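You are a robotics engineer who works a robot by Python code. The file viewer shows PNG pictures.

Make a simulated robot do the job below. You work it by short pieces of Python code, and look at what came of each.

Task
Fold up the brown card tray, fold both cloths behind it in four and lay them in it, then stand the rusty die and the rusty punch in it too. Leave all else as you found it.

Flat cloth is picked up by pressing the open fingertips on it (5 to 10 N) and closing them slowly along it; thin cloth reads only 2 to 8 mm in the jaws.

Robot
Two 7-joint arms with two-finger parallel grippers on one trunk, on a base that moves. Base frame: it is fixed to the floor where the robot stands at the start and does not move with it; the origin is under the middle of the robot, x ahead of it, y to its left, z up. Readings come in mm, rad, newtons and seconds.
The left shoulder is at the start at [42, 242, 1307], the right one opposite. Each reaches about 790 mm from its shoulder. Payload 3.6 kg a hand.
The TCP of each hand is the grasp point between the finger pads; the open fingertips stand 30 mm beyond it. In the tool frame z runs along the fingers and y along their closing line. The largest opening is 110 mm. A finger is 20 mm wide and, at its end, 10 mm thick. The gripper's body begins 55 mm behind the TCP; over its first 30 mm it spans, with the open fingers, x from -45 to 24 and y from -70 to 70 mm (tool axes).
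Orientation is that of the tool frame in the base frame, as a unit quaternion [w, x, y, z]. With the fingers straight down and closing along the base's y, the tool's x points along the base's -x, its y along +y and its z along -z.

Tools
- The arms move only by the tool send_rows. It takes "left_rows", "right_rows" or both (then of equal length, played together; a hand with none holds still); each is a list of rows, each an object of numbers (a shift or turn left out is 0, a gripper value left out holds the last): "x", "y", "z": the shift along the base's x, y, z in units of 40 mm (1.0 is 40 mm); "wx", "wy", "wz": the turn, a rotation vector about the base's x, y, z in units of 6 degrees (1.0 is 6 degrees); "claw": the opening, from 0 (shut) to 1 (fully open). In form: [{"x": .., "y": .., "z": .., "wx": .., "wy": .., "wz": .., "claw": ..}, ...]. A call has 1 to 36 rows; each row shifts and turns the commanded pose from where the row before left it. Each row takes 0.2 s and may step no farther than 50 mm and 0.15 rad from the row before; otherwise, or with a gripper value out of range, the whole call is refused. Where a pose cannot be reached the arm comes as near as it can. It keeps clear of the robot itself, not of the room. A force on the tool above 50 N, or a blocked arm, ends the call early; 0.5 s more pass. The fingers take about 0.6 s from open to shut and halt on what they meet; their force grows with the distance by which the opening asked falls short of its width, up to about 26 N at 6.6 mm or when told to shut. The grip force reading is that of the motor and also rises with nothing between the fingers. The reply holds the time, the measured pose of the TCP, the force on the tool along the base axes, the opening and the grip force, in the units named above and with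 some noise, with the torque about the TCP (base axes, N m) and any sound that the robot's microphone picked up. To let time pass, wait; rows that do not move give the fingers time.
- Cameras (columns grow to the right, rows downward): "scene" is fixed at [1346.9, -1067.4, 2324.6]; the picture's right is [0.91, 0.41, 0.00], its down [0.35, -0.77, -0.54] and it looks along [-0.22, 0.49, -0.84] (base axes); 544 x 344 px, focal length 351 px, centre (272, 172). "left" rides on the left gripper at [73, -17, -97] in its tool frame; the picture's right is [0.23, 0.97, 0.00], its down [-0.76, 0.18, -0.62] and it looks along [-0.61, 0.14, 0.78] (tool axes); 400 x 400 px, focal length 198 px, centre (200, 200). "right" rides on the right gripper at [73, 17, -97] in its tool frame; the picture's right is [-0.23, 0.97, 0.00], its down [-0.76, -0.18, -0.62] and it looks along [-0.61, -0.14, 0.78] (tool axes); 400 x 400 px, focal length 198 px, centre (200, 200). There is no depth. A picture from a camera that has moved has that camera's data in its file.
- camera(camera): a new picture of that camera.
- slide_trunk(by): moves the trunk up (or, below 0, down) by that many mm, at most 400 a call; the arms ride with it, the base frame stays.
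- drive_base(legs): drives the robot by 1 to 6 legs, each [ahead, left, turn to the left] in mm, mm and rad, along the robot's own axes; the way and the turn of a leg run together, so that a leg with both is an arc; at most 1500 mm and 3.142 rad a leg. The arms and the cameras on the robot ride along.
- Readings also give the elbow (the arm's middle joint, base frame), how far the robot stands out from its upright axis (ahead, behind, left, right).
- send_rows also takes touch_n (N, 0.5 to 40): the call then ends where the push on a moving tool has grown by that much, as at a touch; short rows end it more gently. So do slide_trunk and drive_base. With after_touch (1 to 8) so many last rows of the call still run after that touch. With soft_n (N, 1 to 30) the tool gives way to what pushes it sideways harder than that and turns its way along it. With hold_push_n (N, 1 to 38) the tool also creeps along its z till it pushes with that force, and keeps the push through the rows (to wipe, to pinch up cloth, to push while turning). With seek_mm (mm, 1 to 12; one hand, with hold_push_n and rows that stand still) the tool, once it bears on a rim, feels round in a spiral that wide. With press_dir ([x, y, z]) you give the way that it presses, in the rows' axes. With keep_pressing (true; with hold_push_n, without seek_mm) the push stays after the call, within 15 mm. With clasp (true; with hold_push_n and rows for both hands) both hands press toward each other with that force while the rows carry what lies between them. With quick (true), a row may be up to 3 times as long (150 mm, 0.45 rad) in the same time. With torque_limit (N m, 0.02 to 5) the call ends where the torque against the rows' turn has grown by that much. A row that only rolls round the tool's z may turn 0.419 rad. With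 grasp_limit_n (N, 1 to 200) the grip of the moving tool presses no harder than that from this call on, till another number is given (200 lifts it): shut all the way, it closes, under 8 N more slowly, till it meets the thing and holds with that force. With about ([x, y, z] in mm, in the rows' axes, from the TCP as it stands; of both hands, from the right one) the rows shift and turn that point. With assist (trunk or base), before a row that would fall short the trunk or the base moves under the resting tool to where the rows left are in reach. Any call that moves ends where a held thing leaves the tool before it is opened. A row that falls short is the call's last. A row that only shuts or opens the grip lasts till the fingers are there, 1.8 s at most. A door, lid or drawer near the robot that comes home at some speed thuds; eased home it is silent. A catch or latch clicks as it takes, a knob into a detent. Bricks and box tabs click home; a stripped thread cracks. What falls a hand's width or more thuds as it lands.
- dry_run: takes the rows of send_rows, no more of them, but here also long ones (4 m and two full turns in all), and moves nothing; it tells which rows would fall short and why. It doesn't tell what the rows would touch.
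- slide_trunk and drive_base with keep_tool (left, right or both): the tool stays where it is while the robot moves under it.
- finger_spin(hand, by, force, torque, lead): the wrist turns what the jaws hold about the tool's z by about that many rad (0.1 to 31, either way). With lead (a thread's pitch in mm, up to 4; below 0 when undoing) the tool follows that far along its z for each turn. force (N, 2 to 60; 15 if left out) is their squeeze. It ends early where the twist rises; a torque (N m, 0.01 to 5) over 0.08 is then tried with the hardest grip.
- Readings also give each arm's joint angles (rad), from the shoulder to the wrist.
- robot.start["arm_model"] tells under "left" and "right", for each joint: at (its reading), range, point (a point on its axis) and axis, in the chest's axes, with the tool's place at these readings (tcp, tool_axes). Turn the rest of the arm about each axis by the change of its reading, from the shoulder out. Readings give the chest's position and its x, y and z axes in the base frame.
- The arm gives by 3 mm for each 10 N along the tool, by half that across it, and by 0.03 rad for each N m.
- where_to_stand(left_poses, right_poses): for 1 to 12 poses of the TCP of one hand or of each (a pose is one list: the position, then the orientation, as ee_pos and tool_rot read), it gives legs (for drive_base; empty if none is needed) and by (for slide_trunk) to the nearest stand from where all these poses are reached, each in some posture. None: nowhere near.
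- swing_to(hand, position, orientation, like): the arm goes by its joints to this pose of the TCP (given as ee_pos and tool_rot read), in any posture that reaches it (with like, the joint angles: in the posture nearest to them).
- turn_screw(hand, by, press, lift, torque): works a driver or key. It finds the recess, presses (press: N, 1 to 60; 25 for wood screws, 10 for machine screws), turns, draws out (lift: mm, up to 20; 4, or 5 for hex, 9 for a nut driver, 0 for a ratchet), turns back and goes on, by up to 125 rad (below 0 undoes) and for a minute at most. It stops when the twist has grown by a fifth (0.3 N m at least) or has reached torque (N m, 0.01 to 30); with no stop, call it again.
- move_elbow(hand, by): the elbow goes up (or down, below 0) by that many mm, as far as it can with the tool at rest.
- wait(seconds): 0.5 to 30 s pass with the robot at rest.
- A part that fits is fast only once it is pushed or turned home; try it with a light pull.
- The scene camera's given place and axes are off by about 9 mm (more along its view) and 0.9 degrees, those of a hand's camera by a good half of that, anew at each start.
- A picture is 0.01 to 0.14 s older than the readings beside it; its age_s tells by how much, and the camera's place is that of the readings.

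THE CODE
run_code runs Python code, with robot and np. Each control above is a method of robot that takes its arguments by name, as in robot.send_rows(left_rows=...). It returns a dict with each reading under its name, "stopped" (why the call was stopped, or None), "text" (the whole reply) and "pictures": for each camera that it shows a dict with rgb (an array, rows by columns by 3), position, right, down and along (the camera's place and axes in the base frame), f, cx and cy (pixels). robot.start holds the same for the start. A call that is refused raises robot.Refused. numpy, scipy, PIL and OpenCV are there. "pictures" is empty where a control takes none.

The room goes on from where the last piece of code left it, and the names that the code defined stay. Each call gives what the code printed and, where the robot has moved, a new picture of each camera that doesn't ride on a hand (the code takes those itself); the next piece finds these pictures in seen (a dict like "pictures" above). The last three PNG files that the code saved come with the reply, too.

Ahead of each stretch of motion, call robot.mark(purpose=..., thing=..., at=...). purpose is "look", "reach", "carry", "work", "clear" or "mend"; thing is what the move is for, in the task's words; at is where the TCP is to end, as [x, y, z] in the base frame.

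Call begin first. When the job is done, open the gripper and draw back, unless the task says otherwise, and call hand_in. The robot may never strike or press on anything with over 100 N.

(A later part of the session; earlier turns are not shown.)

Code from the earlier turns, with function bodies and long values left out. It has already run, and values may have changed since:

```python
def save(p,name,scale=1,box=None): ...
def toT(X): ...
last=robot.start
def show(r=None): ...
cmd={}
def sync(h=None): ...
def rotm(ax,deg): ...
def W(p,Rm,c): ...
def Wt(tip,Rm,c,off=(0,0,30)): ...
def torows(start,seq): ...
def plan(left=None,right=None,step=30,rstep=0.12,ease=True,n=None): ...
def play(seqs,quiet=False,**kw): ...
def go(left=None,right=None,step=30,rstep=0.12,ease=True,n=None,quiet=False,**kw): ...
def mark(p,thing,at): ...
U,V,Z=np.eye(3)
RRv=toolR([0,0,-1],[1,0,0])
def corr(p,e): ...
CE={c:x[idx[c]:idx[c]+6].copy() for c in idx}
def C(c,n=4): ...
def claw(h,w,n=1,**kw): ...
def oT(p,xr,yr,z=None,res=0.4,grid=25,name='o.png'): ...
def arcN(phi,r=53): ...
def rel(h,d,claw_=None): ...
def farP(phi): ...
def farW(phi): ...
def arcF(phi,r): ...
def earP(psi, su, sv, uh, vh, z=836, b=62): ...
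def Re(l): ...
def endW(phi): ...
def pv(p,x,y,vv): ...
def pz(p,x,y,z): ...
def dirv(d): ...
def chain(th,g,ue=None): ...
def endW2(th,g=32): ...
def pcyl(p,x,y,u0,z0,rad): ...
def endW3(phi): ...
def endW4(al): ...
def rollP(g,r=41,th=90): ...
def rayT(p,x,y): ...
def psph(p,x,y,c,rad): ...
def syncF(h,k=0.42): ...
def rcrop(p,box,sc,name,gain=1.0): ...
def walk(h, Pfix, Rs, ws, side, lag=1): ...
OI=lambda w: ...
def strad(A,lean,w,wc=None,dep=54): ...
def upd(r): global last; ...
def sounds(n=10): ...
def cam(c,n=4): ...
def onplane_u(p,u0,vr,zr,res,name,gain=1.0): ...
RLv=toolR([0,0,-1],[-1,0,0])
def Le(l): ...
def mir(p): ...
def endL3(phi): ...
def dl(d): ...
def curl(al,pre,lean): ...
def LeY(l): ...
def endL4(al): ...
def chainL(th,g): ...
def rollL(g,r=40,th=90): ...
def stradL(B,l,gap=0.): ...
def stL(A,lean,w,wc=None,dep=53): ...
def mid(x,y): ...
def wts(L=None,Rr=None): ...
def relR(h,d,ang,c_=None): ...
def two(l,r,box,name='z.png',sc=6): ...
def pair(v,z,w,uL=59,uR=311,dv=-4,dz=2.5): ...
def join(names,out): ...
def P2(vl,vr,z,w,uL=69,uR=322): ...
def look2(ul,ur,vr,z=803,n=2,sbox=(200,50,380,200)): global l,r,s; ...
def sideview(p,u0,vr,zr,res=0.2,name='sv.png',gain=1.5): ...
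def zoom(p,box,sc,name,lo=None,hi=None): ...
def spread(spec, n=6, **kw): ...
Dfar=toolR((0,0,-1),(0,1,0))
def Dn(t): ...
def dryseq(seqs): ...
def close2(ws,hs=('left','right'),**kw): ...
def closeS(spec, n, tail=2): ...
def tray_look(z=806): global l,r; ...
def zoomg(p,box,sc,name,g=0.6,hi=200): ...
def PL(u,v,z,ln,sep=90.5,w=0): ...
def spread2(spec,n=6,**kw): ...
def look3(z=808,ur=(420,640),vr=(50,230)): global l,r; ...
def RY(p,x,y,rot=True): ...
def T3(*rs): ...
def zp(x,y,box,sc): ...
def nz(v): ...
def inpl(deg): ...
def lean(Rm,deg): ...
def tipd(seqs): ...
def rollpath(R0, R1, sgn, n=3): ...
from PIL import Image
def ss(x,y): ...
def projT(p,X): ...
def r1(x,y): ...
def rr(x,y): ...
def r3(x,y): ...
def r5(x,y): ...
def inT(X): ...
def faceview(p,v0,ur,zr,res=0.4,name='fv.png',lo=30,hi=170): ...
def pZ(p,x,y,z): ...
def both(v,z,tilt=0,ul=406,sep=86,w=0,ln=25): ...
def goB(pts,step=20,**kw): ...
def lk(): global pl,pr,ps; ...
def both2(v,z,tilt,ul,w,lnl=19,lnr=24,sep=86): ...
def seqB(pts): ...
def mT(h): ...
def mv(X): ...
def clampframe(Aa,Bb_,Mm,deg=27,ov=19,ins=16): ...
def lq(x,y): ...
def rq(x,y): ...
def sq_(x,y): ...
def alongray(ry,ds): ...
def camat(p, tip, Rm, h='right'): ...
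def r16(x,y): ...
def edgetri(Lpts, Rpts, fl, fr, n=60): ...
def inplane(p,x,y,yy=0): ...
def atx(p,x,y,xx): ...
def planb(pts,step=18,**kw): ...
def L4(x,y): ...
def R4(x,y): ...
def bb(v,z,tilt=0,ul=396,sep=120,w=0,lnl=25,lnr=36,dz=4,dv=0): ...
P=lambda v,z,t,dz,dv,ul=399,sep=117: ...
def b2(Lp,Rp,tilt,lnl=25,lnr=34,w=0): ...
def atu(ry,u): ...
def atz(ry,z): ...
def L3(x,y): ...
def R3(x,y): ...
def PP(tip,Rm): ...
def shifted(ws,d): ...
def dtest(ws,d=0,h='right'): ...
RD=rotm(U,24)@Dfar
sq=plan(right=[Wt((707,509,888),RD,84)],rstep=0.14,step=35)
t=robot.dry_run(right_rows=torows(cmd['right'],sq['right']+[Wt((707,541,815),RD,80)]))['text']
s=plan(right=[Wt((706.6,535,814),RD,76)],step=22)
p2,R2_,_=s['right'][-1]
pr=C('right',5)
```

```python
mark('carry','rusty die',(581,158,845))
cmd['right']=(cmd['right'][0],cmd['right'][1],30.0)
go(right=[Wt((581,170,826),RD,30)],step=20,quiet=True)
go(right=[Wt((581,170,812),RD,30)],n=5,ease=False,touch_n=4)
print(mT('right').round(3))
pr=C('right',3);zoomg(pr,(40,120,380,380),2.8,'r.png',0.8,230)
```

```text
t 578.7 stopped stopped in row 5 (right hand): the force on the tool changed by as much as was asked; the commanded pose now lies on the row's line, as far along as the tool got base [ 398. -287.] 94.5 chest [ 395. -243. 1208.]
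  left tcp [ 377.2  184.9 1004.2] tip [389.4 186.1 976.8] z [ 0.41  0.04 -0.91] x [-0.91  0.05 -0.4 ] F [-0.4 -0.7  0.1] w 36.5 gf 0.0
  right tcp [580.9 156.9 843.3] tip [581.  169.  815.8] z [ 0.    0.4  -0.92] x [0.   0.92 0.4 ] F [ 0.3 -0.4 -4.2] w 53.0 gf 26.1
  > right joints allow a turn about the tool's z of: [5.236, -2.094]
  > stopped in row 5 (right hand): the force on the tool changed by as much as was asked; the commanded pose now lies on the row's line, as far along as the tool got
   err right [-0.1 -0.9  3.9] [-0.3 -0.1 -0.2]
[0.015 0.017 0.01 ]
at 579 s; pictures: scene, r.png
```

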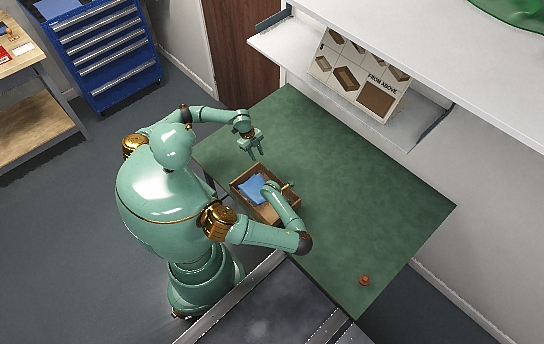

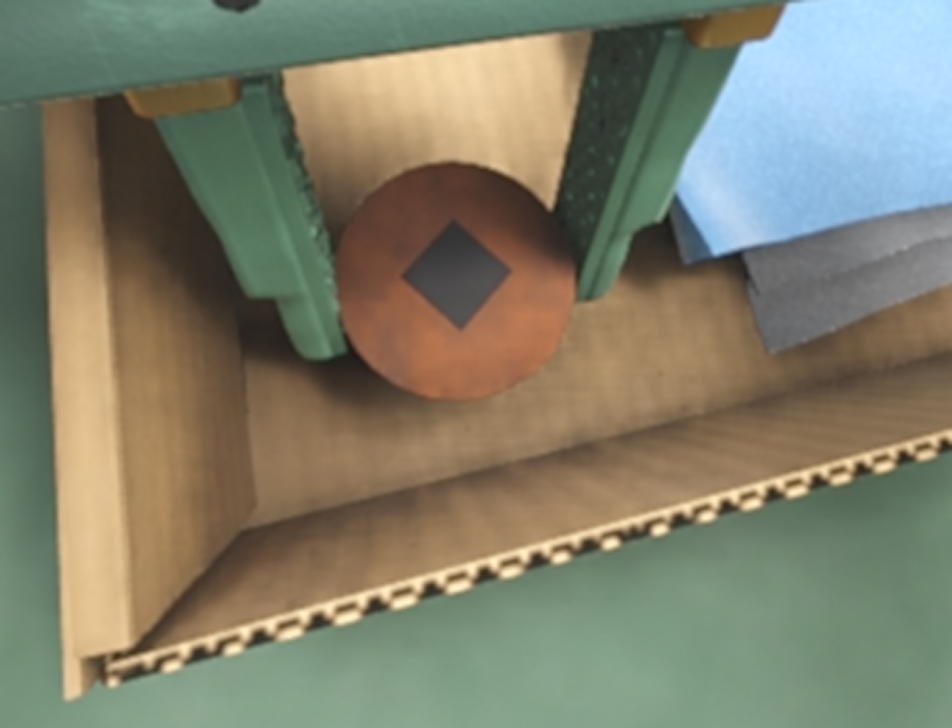

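```python
mark('clear','rusty die',(581,150,925))
p_,R_,_=cmd['right']
s={'right':[(p_+[0,0,-1.3],R_,30.0),(p_+[0,0,-1.35],R_,64.0),(p_+[0,0,-1.4],R_,64.0),(p_+[0,0,-1.3],R_,64.0)]}
play(s)
RQ=rotm(Z,-90)@rotm(U,14)@Dfar
sq=plan(right=[W(p_+[0,-6,40],R_,64),W(p_+[10,-10,88],R_,62),Wt((1040,153,905),RQ,50),Wt((1068,153,890),RQ,50)],rstep=0.14,step=40)
t=robot.dry_run(right_rows=torows(cmd['right'],sq['right']+[Wt((1087,153,818),RQ,50)]))['text'];print(len(sq['right']),t[:400])
if 'every row' in t and last['right_gripper_width']>60:
    mark('reach','rusty punch',(1061,153,919))
    play(sq)
    pr=C('right',6)
    zoomg(pr,(120,170,280,330),5,'r.png',0.9,230)
    oT(pr,(1040,1135),(105,200),z=814,res=0.14,grid=10,name='o.png');print(toT(pr['position']))
```

```text
t 579.8 stopped None base [ 398. -287.] 94.5 chest [ 395. -244. 1208.]
  left tcp [ 377.1  184.8 1004.2] tip [389.3 185.9 976.8] z [ 0.41  0.04 -0.91] x [-0.91  0.05 -0.4 ] F [ 0.2 -0.6 -0.2] w 36.5 gf 0.1
  right tcp [580.7 156.7 841.8] tip [580.7 168.8 814.3] z [-0.    0.4  -0.92] x [-0.    0.92  0.4 ] F [ 0.4 -0.2 -0.1] w 64.0 gf 0.0
  > right joints allow a turn about the tool's z of: [5.236, -2.094]
   err right [-0.1 -0.2 -0.2] [-0.   0.1  0.3]
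16 every row is in reach
t 583.5 stopped None base [ 398. -287.] 94.5 chest [ 396. -243. 1208.]
  left tcp [ 377.2  184.9 1004.3] tip [389.4 186.1 976.9] z [ 0.41  0.04 -0.91] x [-0.91  0.05 -0.4 ] F [ 0.2 -0.5  0. ] w 36.5 gf 0.0
  right tcp [1060.7  153.1  919.1] tip [1068.1  153.1  890. ] z [ 0.25  0.   -0.97] x [0.97 0.   0.25] F [-0.4 -0.4  0.2] w 52.1 gf 0.1
  > right joints allow a turn about the tool's z of: [4.189, -1.745]
   err right [-0.   0.1 -0. ] [ 0.  -0.3  0.1]
[1103.848598    136.19801682 1022.25397595]
at 583 s; pictures: scene, r.png, o.png
```

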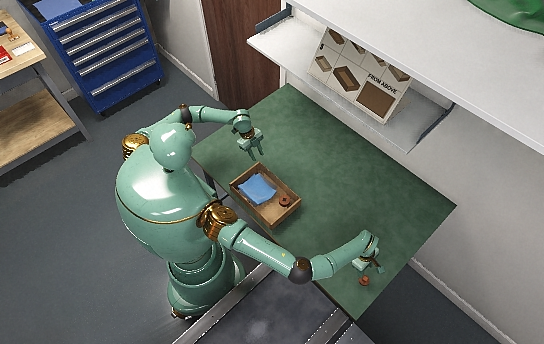

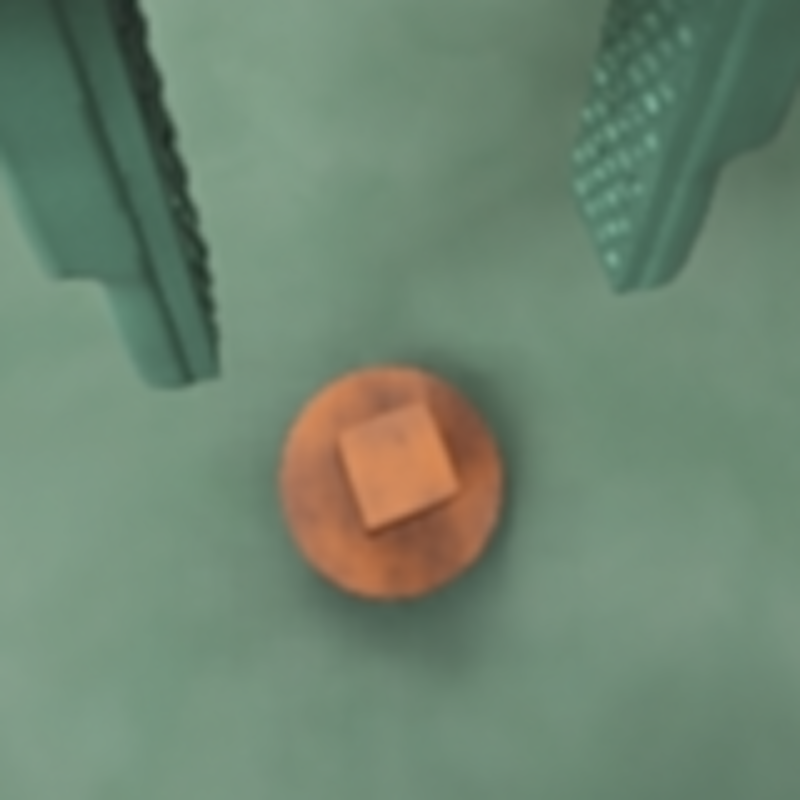

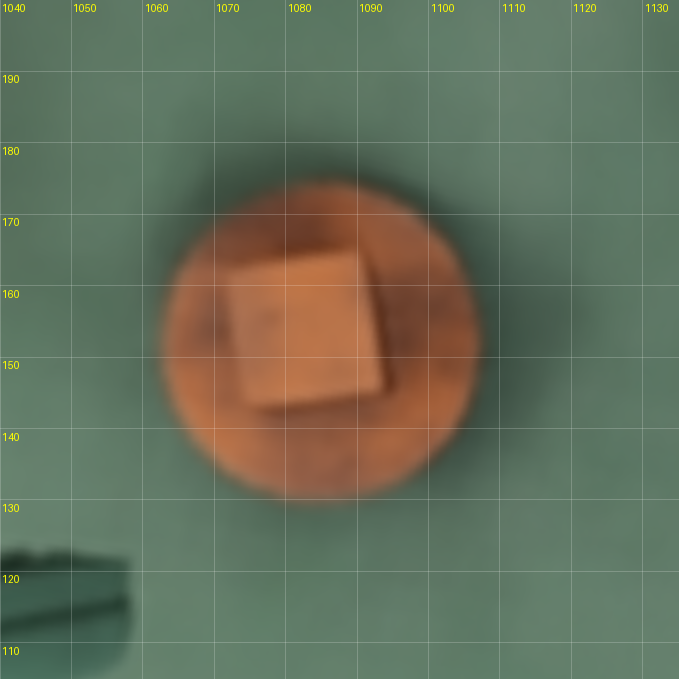

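```python
RQ=rotm(Z,-82)@rotm(U,13)@Dfar
mark('reach','rusty punch',(1080,151,851))
s=plan(right=[Wt((1084,152,850),RQ,44),Wt((1086.8,152.3,821.5),RQ,38)],step=20)
p2,R2_,_=s['right'][-1]
s['right']+=[(p2+np.array([0,0,-0.03*(i+1)]),R2_,float(w)) for i,w in enumerate([28,18,4,0])]
play(s)
pr=C('right',3);zoomg(pr,(120,170,280,330),4.5,'r.png',0.9,230)
RQp=rotm(Z,-88)@rotm(U,13)@Dfar
sq=plan(right=[Wt((1083,152,860),RQ,0),Wt((1030,145,915),RQ,0),Wt((620,86,918),RQp,0),Wt((586,82,895),RQp,0),Wt((586,82,833),RQp,0)],step=36)
print(len(sq['right']),robot.dry_run(right_rows=torows(cmd['right'],sq['right']))['text'][:400])
print([(w[0]+30*w[1][:,2]).round(0).tolist() for w in sq['right']])
```

```text
t 586.4 stopped None base [ 398. -287.] 94.5 chest [ 395. -244. 1208.]
  left tcp [ 377.2  184.6 1004.4] tip [389.4 185.7 977. ] z [ 0.41  0.04 -0.91] x [-0.91  0.05 -0.4 ] F [ 0.2 -0.5  0.3] w 36.5 gf 0.1
  right tcp [1080.5  151.2  850.5] tip [1087.4  152.2  821.3] z [ 0.23  0.03 -0.97] x [0.96 0.14 0.23] F [-0.2 -1.9  1.5] w 17.7 gf 26.2
  > right joints allow a turn about the tool's z of: [4.538, -1.396]
   err right [ 0.3 -0.2 -0.1] [ 0.  -0.4  0.1]
20 every row is in reach
[[1085.0, 152.0, 837.0], [1079.0, 152.0, 864.0], [1056.0, 148.0, 888.0], [1032.0, 145.0, 913.0], [999.0, 141.0, 915.0], [966.0, 136.0, 915.0], [932.0, 131.0, 916.0], [898.0, 126.0, 916.0], [865.0, 121.0, 916.0], [831.0, 116.0, 916.0], [797.0, 112.0, 917.0], [764.0, 107.0, 917.0], [730.0, 102.0, 917.0], [696.0, 97.0, 917.0], [663.0, 92.0, 918.0], [629.0, 87.0, 918.0], [599.0, 84.0, 904.0], [586.0, 82.0, 877.0], [586.0, 82.0, 848.0], [586.0, 82.0, 833.0]]
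at 586 s; pictures: scene, r.png
```

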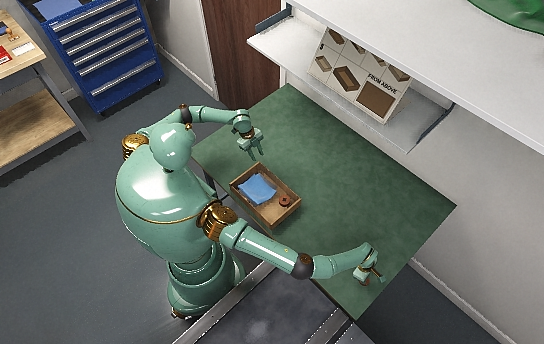

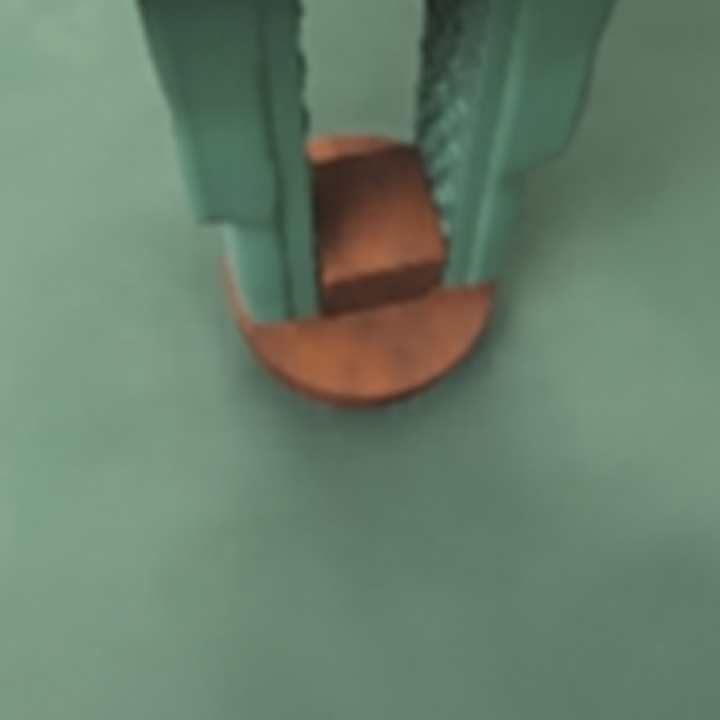

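```python
mark('carry','rusty punch',(579,82,852))
play(sq)
go(right=[Wt((586,82,818),RQp,0)],n=6,ease=False,touch_n=3)
pr=C('right',3);zoomg(pr,(40,120,380,380),2.8,'r.png',0.8,230)
```

```text
t 590.9 stopped None base [ 398. -287.] 94.5 chest [ 395. -244. 1208.]
  left tcp [ 377.2  184.8 1004.4] tip [389.4 186.  977. ] z [ 0.41  0.04 -0.91] x [-0.91  0.05 -0.4 ] F [ 0.  -0.3  0.3] w 36.5 gf 0.0
  right tcp [579.2  81.8 861.6] tip [586.1  82.2 832.4] z [ 0.23  0.01 -0.97] x [0.97 0.04 0.23] F [ 0.4 -0.1 -2.7] w 17.7 gf 25.4
  > right joints allow a turn about the tool's z of: [2.443, -3.665]
   err right [-0.   0.  -0.6] [ 0.1 -0.3  0.5]
t 592.2 stopped stopped in row 4 (right hand): the force on the tool changed by as much as was asked; the commanded pose now lies on the row's line, as far along as the tool got base [ 398. -287.] 94.5 chest [ 395. -244. 1208.]
  left tcp [ 377.1  184.9 1004.2] tip [389.3 186.  976.8] z [ 0.41  0.04 -0.91] x [-0.91  0.05 -0.4 ] F [-0.1 -0.1  0.2] w 36.5 gf 0.1
  right tcp [579.5  82.  855.8] tip [586.3  82.4 826.6] z [ 0.23  0.01 -0.97] x [0.97 0.04 0.23] F [-0.1 -0.1 -1.8] w 17.7 gf 26.1
  > right joints allow a turn about the tool's z of: [2.443, -3.84]
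  > stopped in row 4 (right hand): the force on the tool changed by as much as was asked; the commanded pose now lies on the row's line, as far along as the tool got
   err right [0.2 0.2 8.6] [ 0.1 -0.3  0.5]
at 592 s; pictures: scene, r.png
```

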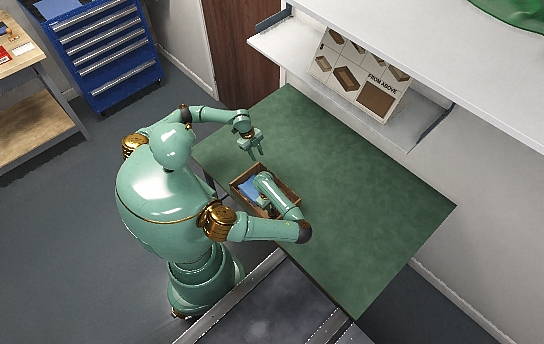

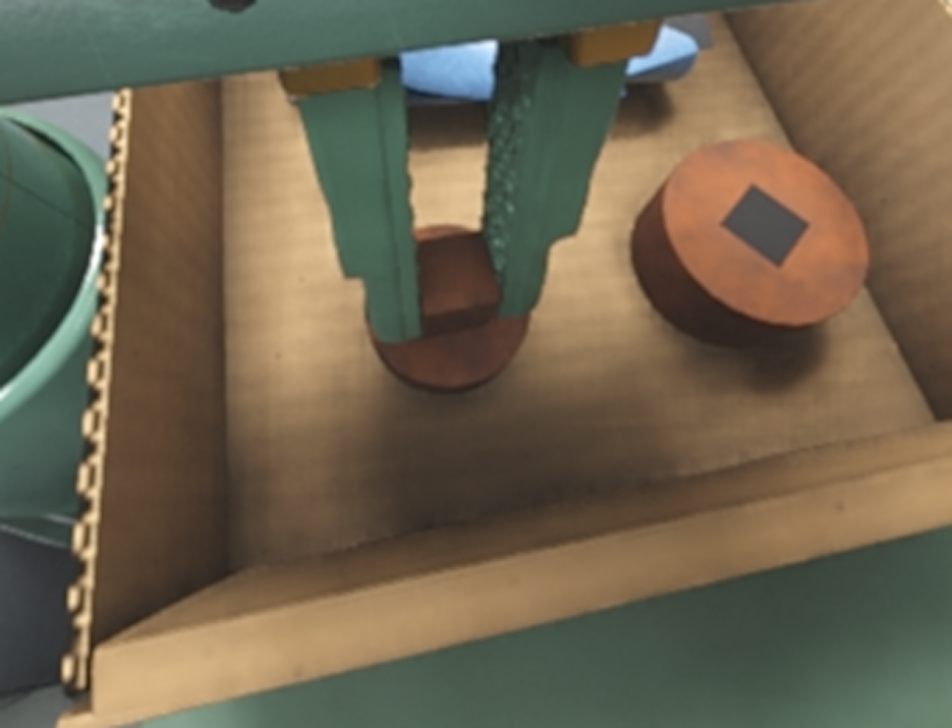

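```python
mark('clear','rusty punch',(640,110,1050))
p_,R_,_=cmd['right']
s={'right':[(p_+[0,0,-0.9],R_,0.0),(p_+[0,0,-0.95],R_,40.0),(p_+[0,0,-1.0],R_,42.0),(p_+[0,0,-0.9],R_,42.0)]}
play(s)
sq=plan(left=[Wt((340,150,1035),lean(RLv,-24),80)],right=[W(p_+[-4,0,35],R_,44),W(p_+[0,8,95],R_,60),Wt((625,125,1010),lean(RRv,8),80)],step=30)
t=robot.dry_run(left_rows=torows(cmd['left'],sq['left']),right_rows=torows(cmd['right'],sq['right']))['text'];print(len(sq['left']),t[:400])
if 'every row' in t and last['right_gripper_width']>36:
    play(sq)
    pr=C('right',6);pl=C('left',6);ps=C('scene',6)
    zoomg(pr,(40,140,380,400),3,'r.png',0.85,230)
    zoomg(pl,(40,160,380,400),3,'l.png',0.85,230)
    save(ps,'s.png',10,(220,150,310,240))
```

```text
t 593.8 stopped None base [ 398. -287.] 94.5 chest [ 395. -244. 1208.]
  left tcp [ 377.   184.8 1004.3] tip [389.2 186.  976.9] z [ 0.41  0.04 -0.91] x [-0.91  0.05 -0.4 ] F [-0.  -0.2  0.4] w 36.5 gf 0.1
  right tcp [579.   81.7 854.8] tip [585.9  82.  825.6] z [ 0.23  0.01 -0.97] x [0.97 0.04 0.23] F [-0.  -0.4  0.2] w 42.6 gf 0.0
  > right joints allow a turn about the tool's z of: [2.443, -3.665]
   err right [-0.4 -0.3 -0.1] [-0.1  0.1 -0.1]
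9 every row is in reach
t 596.2 stopped None base [ 398. -287.] 94.5 chest [ 395. -243. 1208.]
  left tcp [ 327.5  149.7 1062.8] tip [ 339.5  149.7 1035.3] z [ 0.4   0.   -0.92] x [-0.92 -0.   -0.4 ] F [ 0.3 -0.5  0. ] w 80.4 gf 0.0
  right tcp [ 629.   124.6 1040.4] tip [ 624.7  124.5 1010.7] z [-0.14 -0.   -0.99] x [ 0.99 -0.   -0.14] F [-0.2 -0.1 -0.3] w 81.1 gf 0.1
  > left joints allow a turn about the tool's z of: [5.236, -1.222]
  > right joints allow a turn about the tool's z of: [2.967, -3.665]
   err left [-0.3 -0.3  0.4] [0.1 0.3 0.1]
   err right [-0.1 -0.4  0.7] [-0.2  0.3 -0.1]
at 596 s; pictures: scene, r.png, l.png, s.png
```

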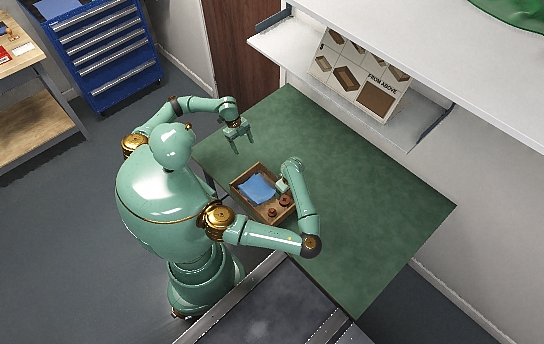

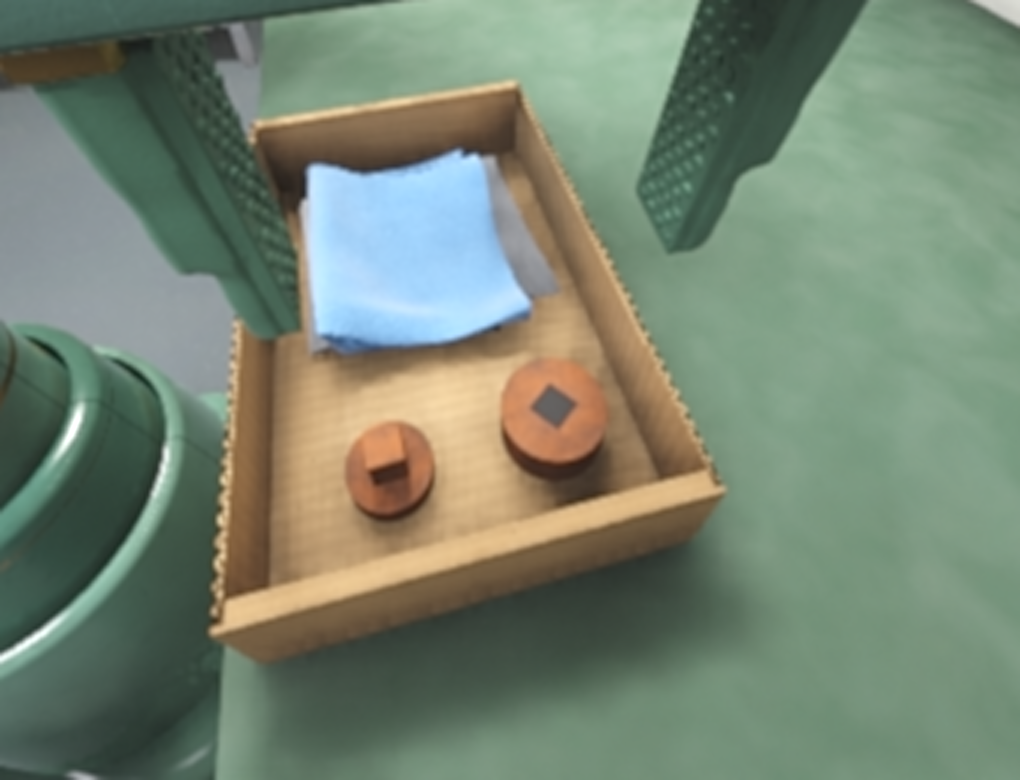

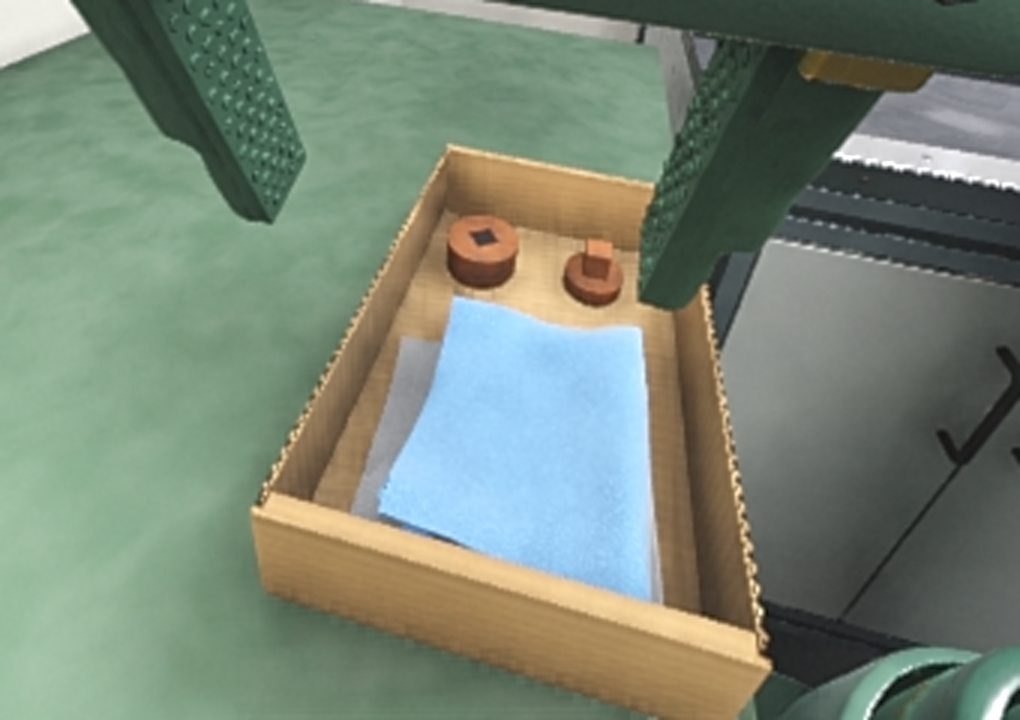

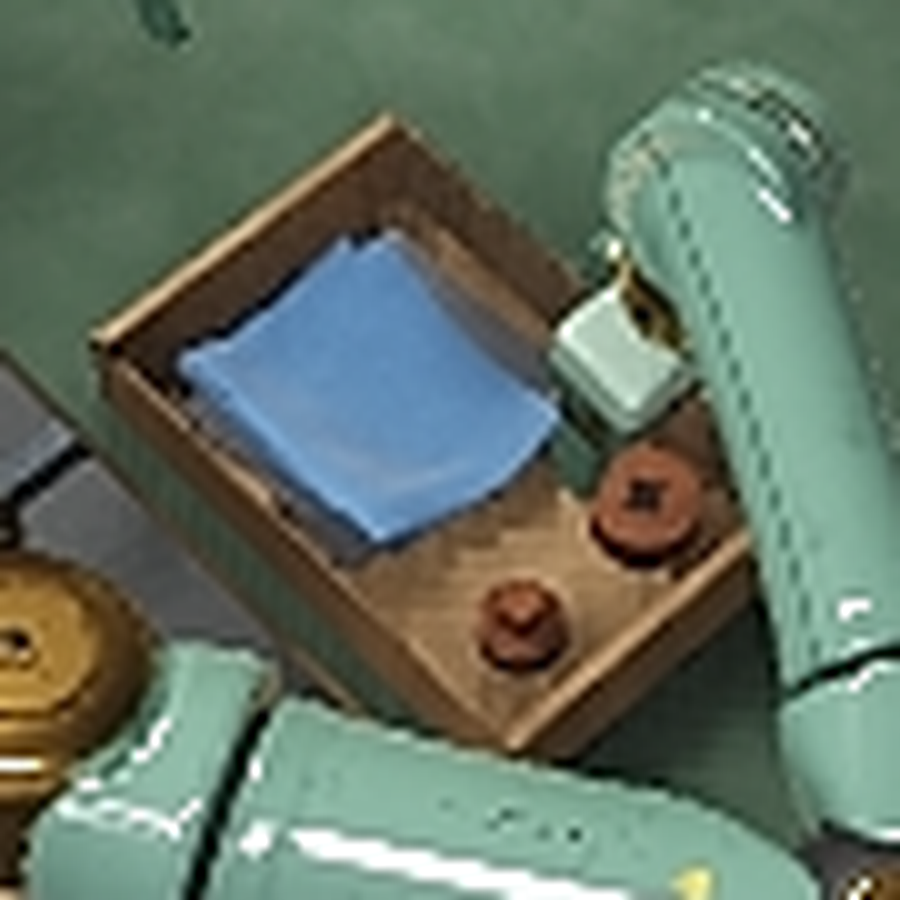

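```python
A0=np.asarray(robot.start['pictures']['scene']['rgb']).astype(np.uint8);A1=np.asarray(ps['rgb']).astype(np.uint8)
Image.fromarray(np.vstack([A0,A1])).resize((1088,1376),Image.LANCZOS).save('cmp.png')
```

```text
at 596 s; pictures: cmp.png
```

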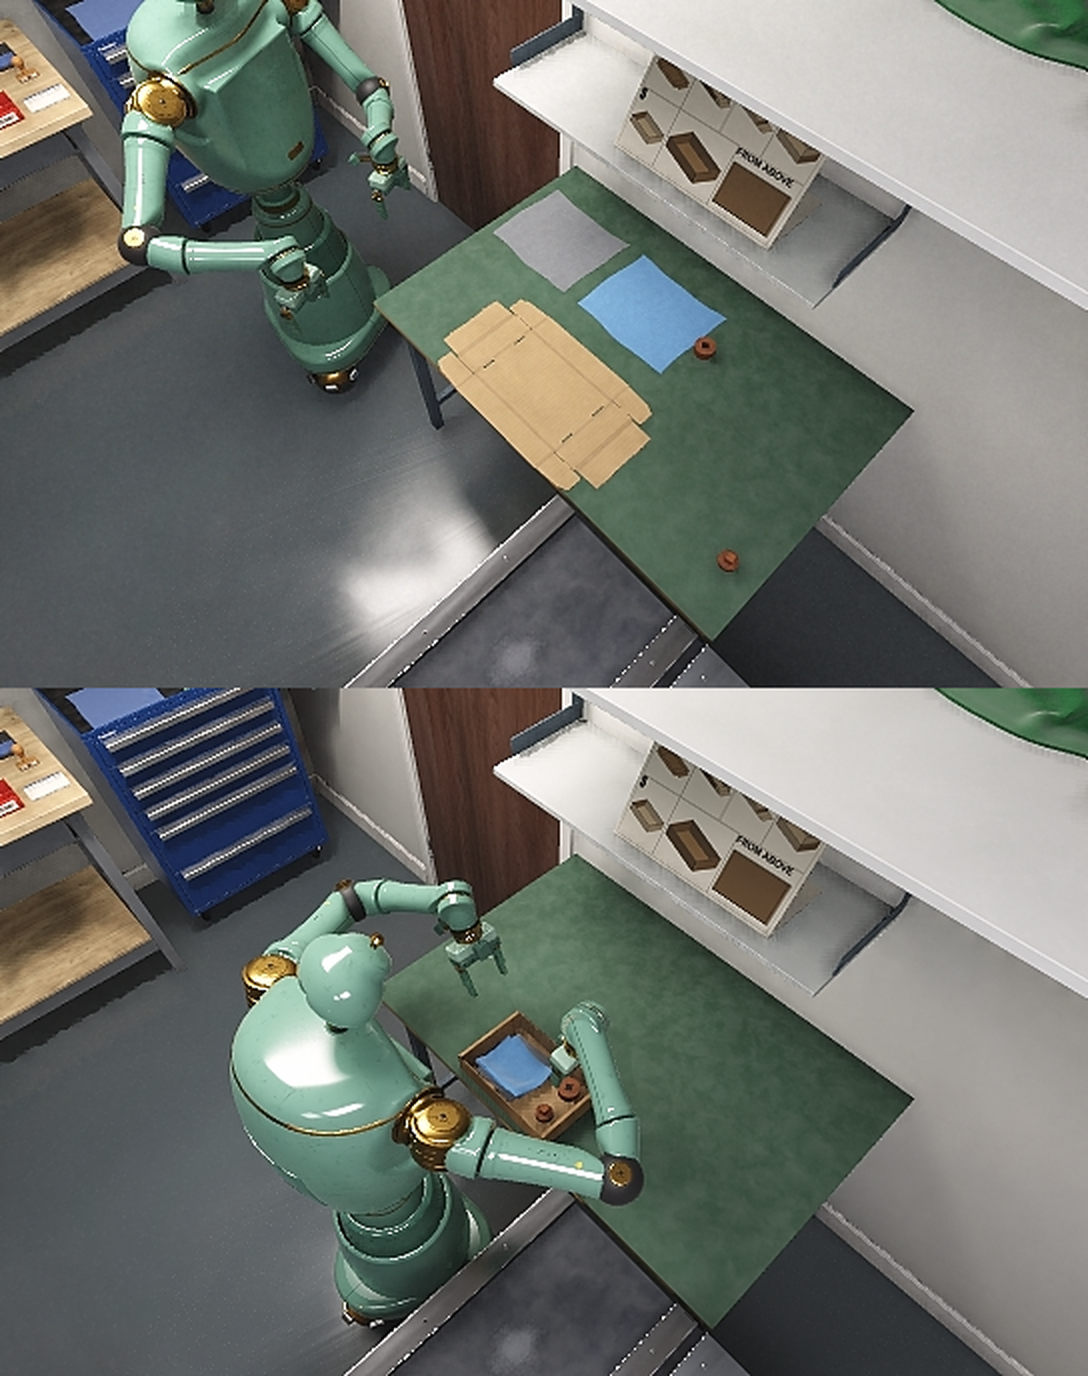

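```python
p0=corr(dict(robot.start['pictures']['scene']),CE['scene'])
oT(p0,(180,880),(-30,400),z=804,res=1.0,grid=50,name='o1.png');oT(ps,(180,880),(-30,400),z=868,res=1.0,grid=50,name='o2.png');join(['o1.png','o2.png'],'o.png')
import os;os.remove('o1.png');os.remove('o2.png')
S=np.array([atz(RY(p0,x/2,y/2,rot=False),804) for x,y in [(489,364),(519,341),(567,437),(597,413)]]);print(S.round(0),S.mean(0).round(0))
```

```text
[[357. 109. 804.]
 [358. 212. 804.]
 [639. 109. 804.]
 [643. 207. 804.]] [499. 159. 804.]
at 596 s; pictures: o.png
```

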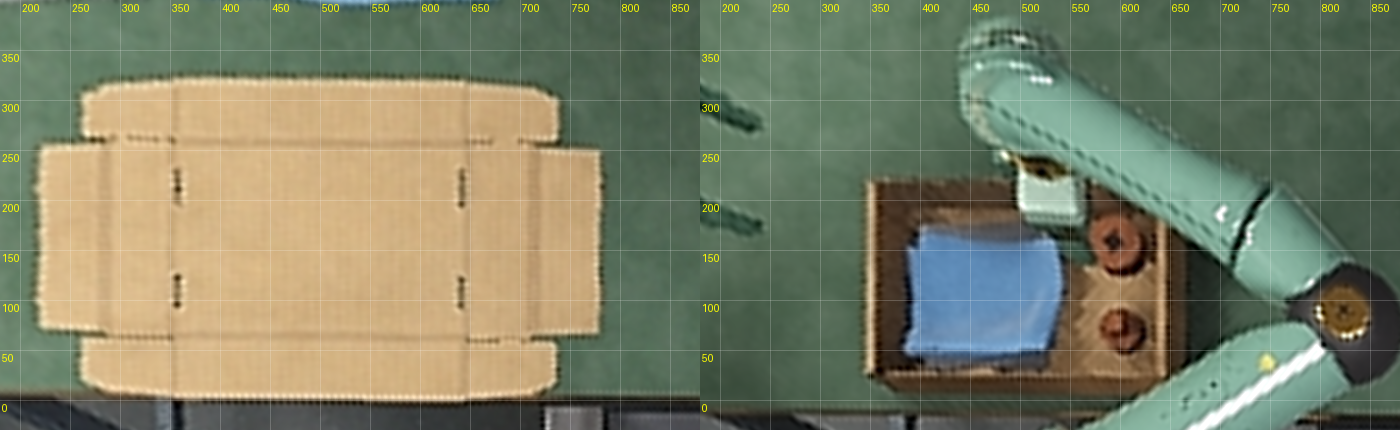

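Request:
hand_in()

```text
Handed in.
```

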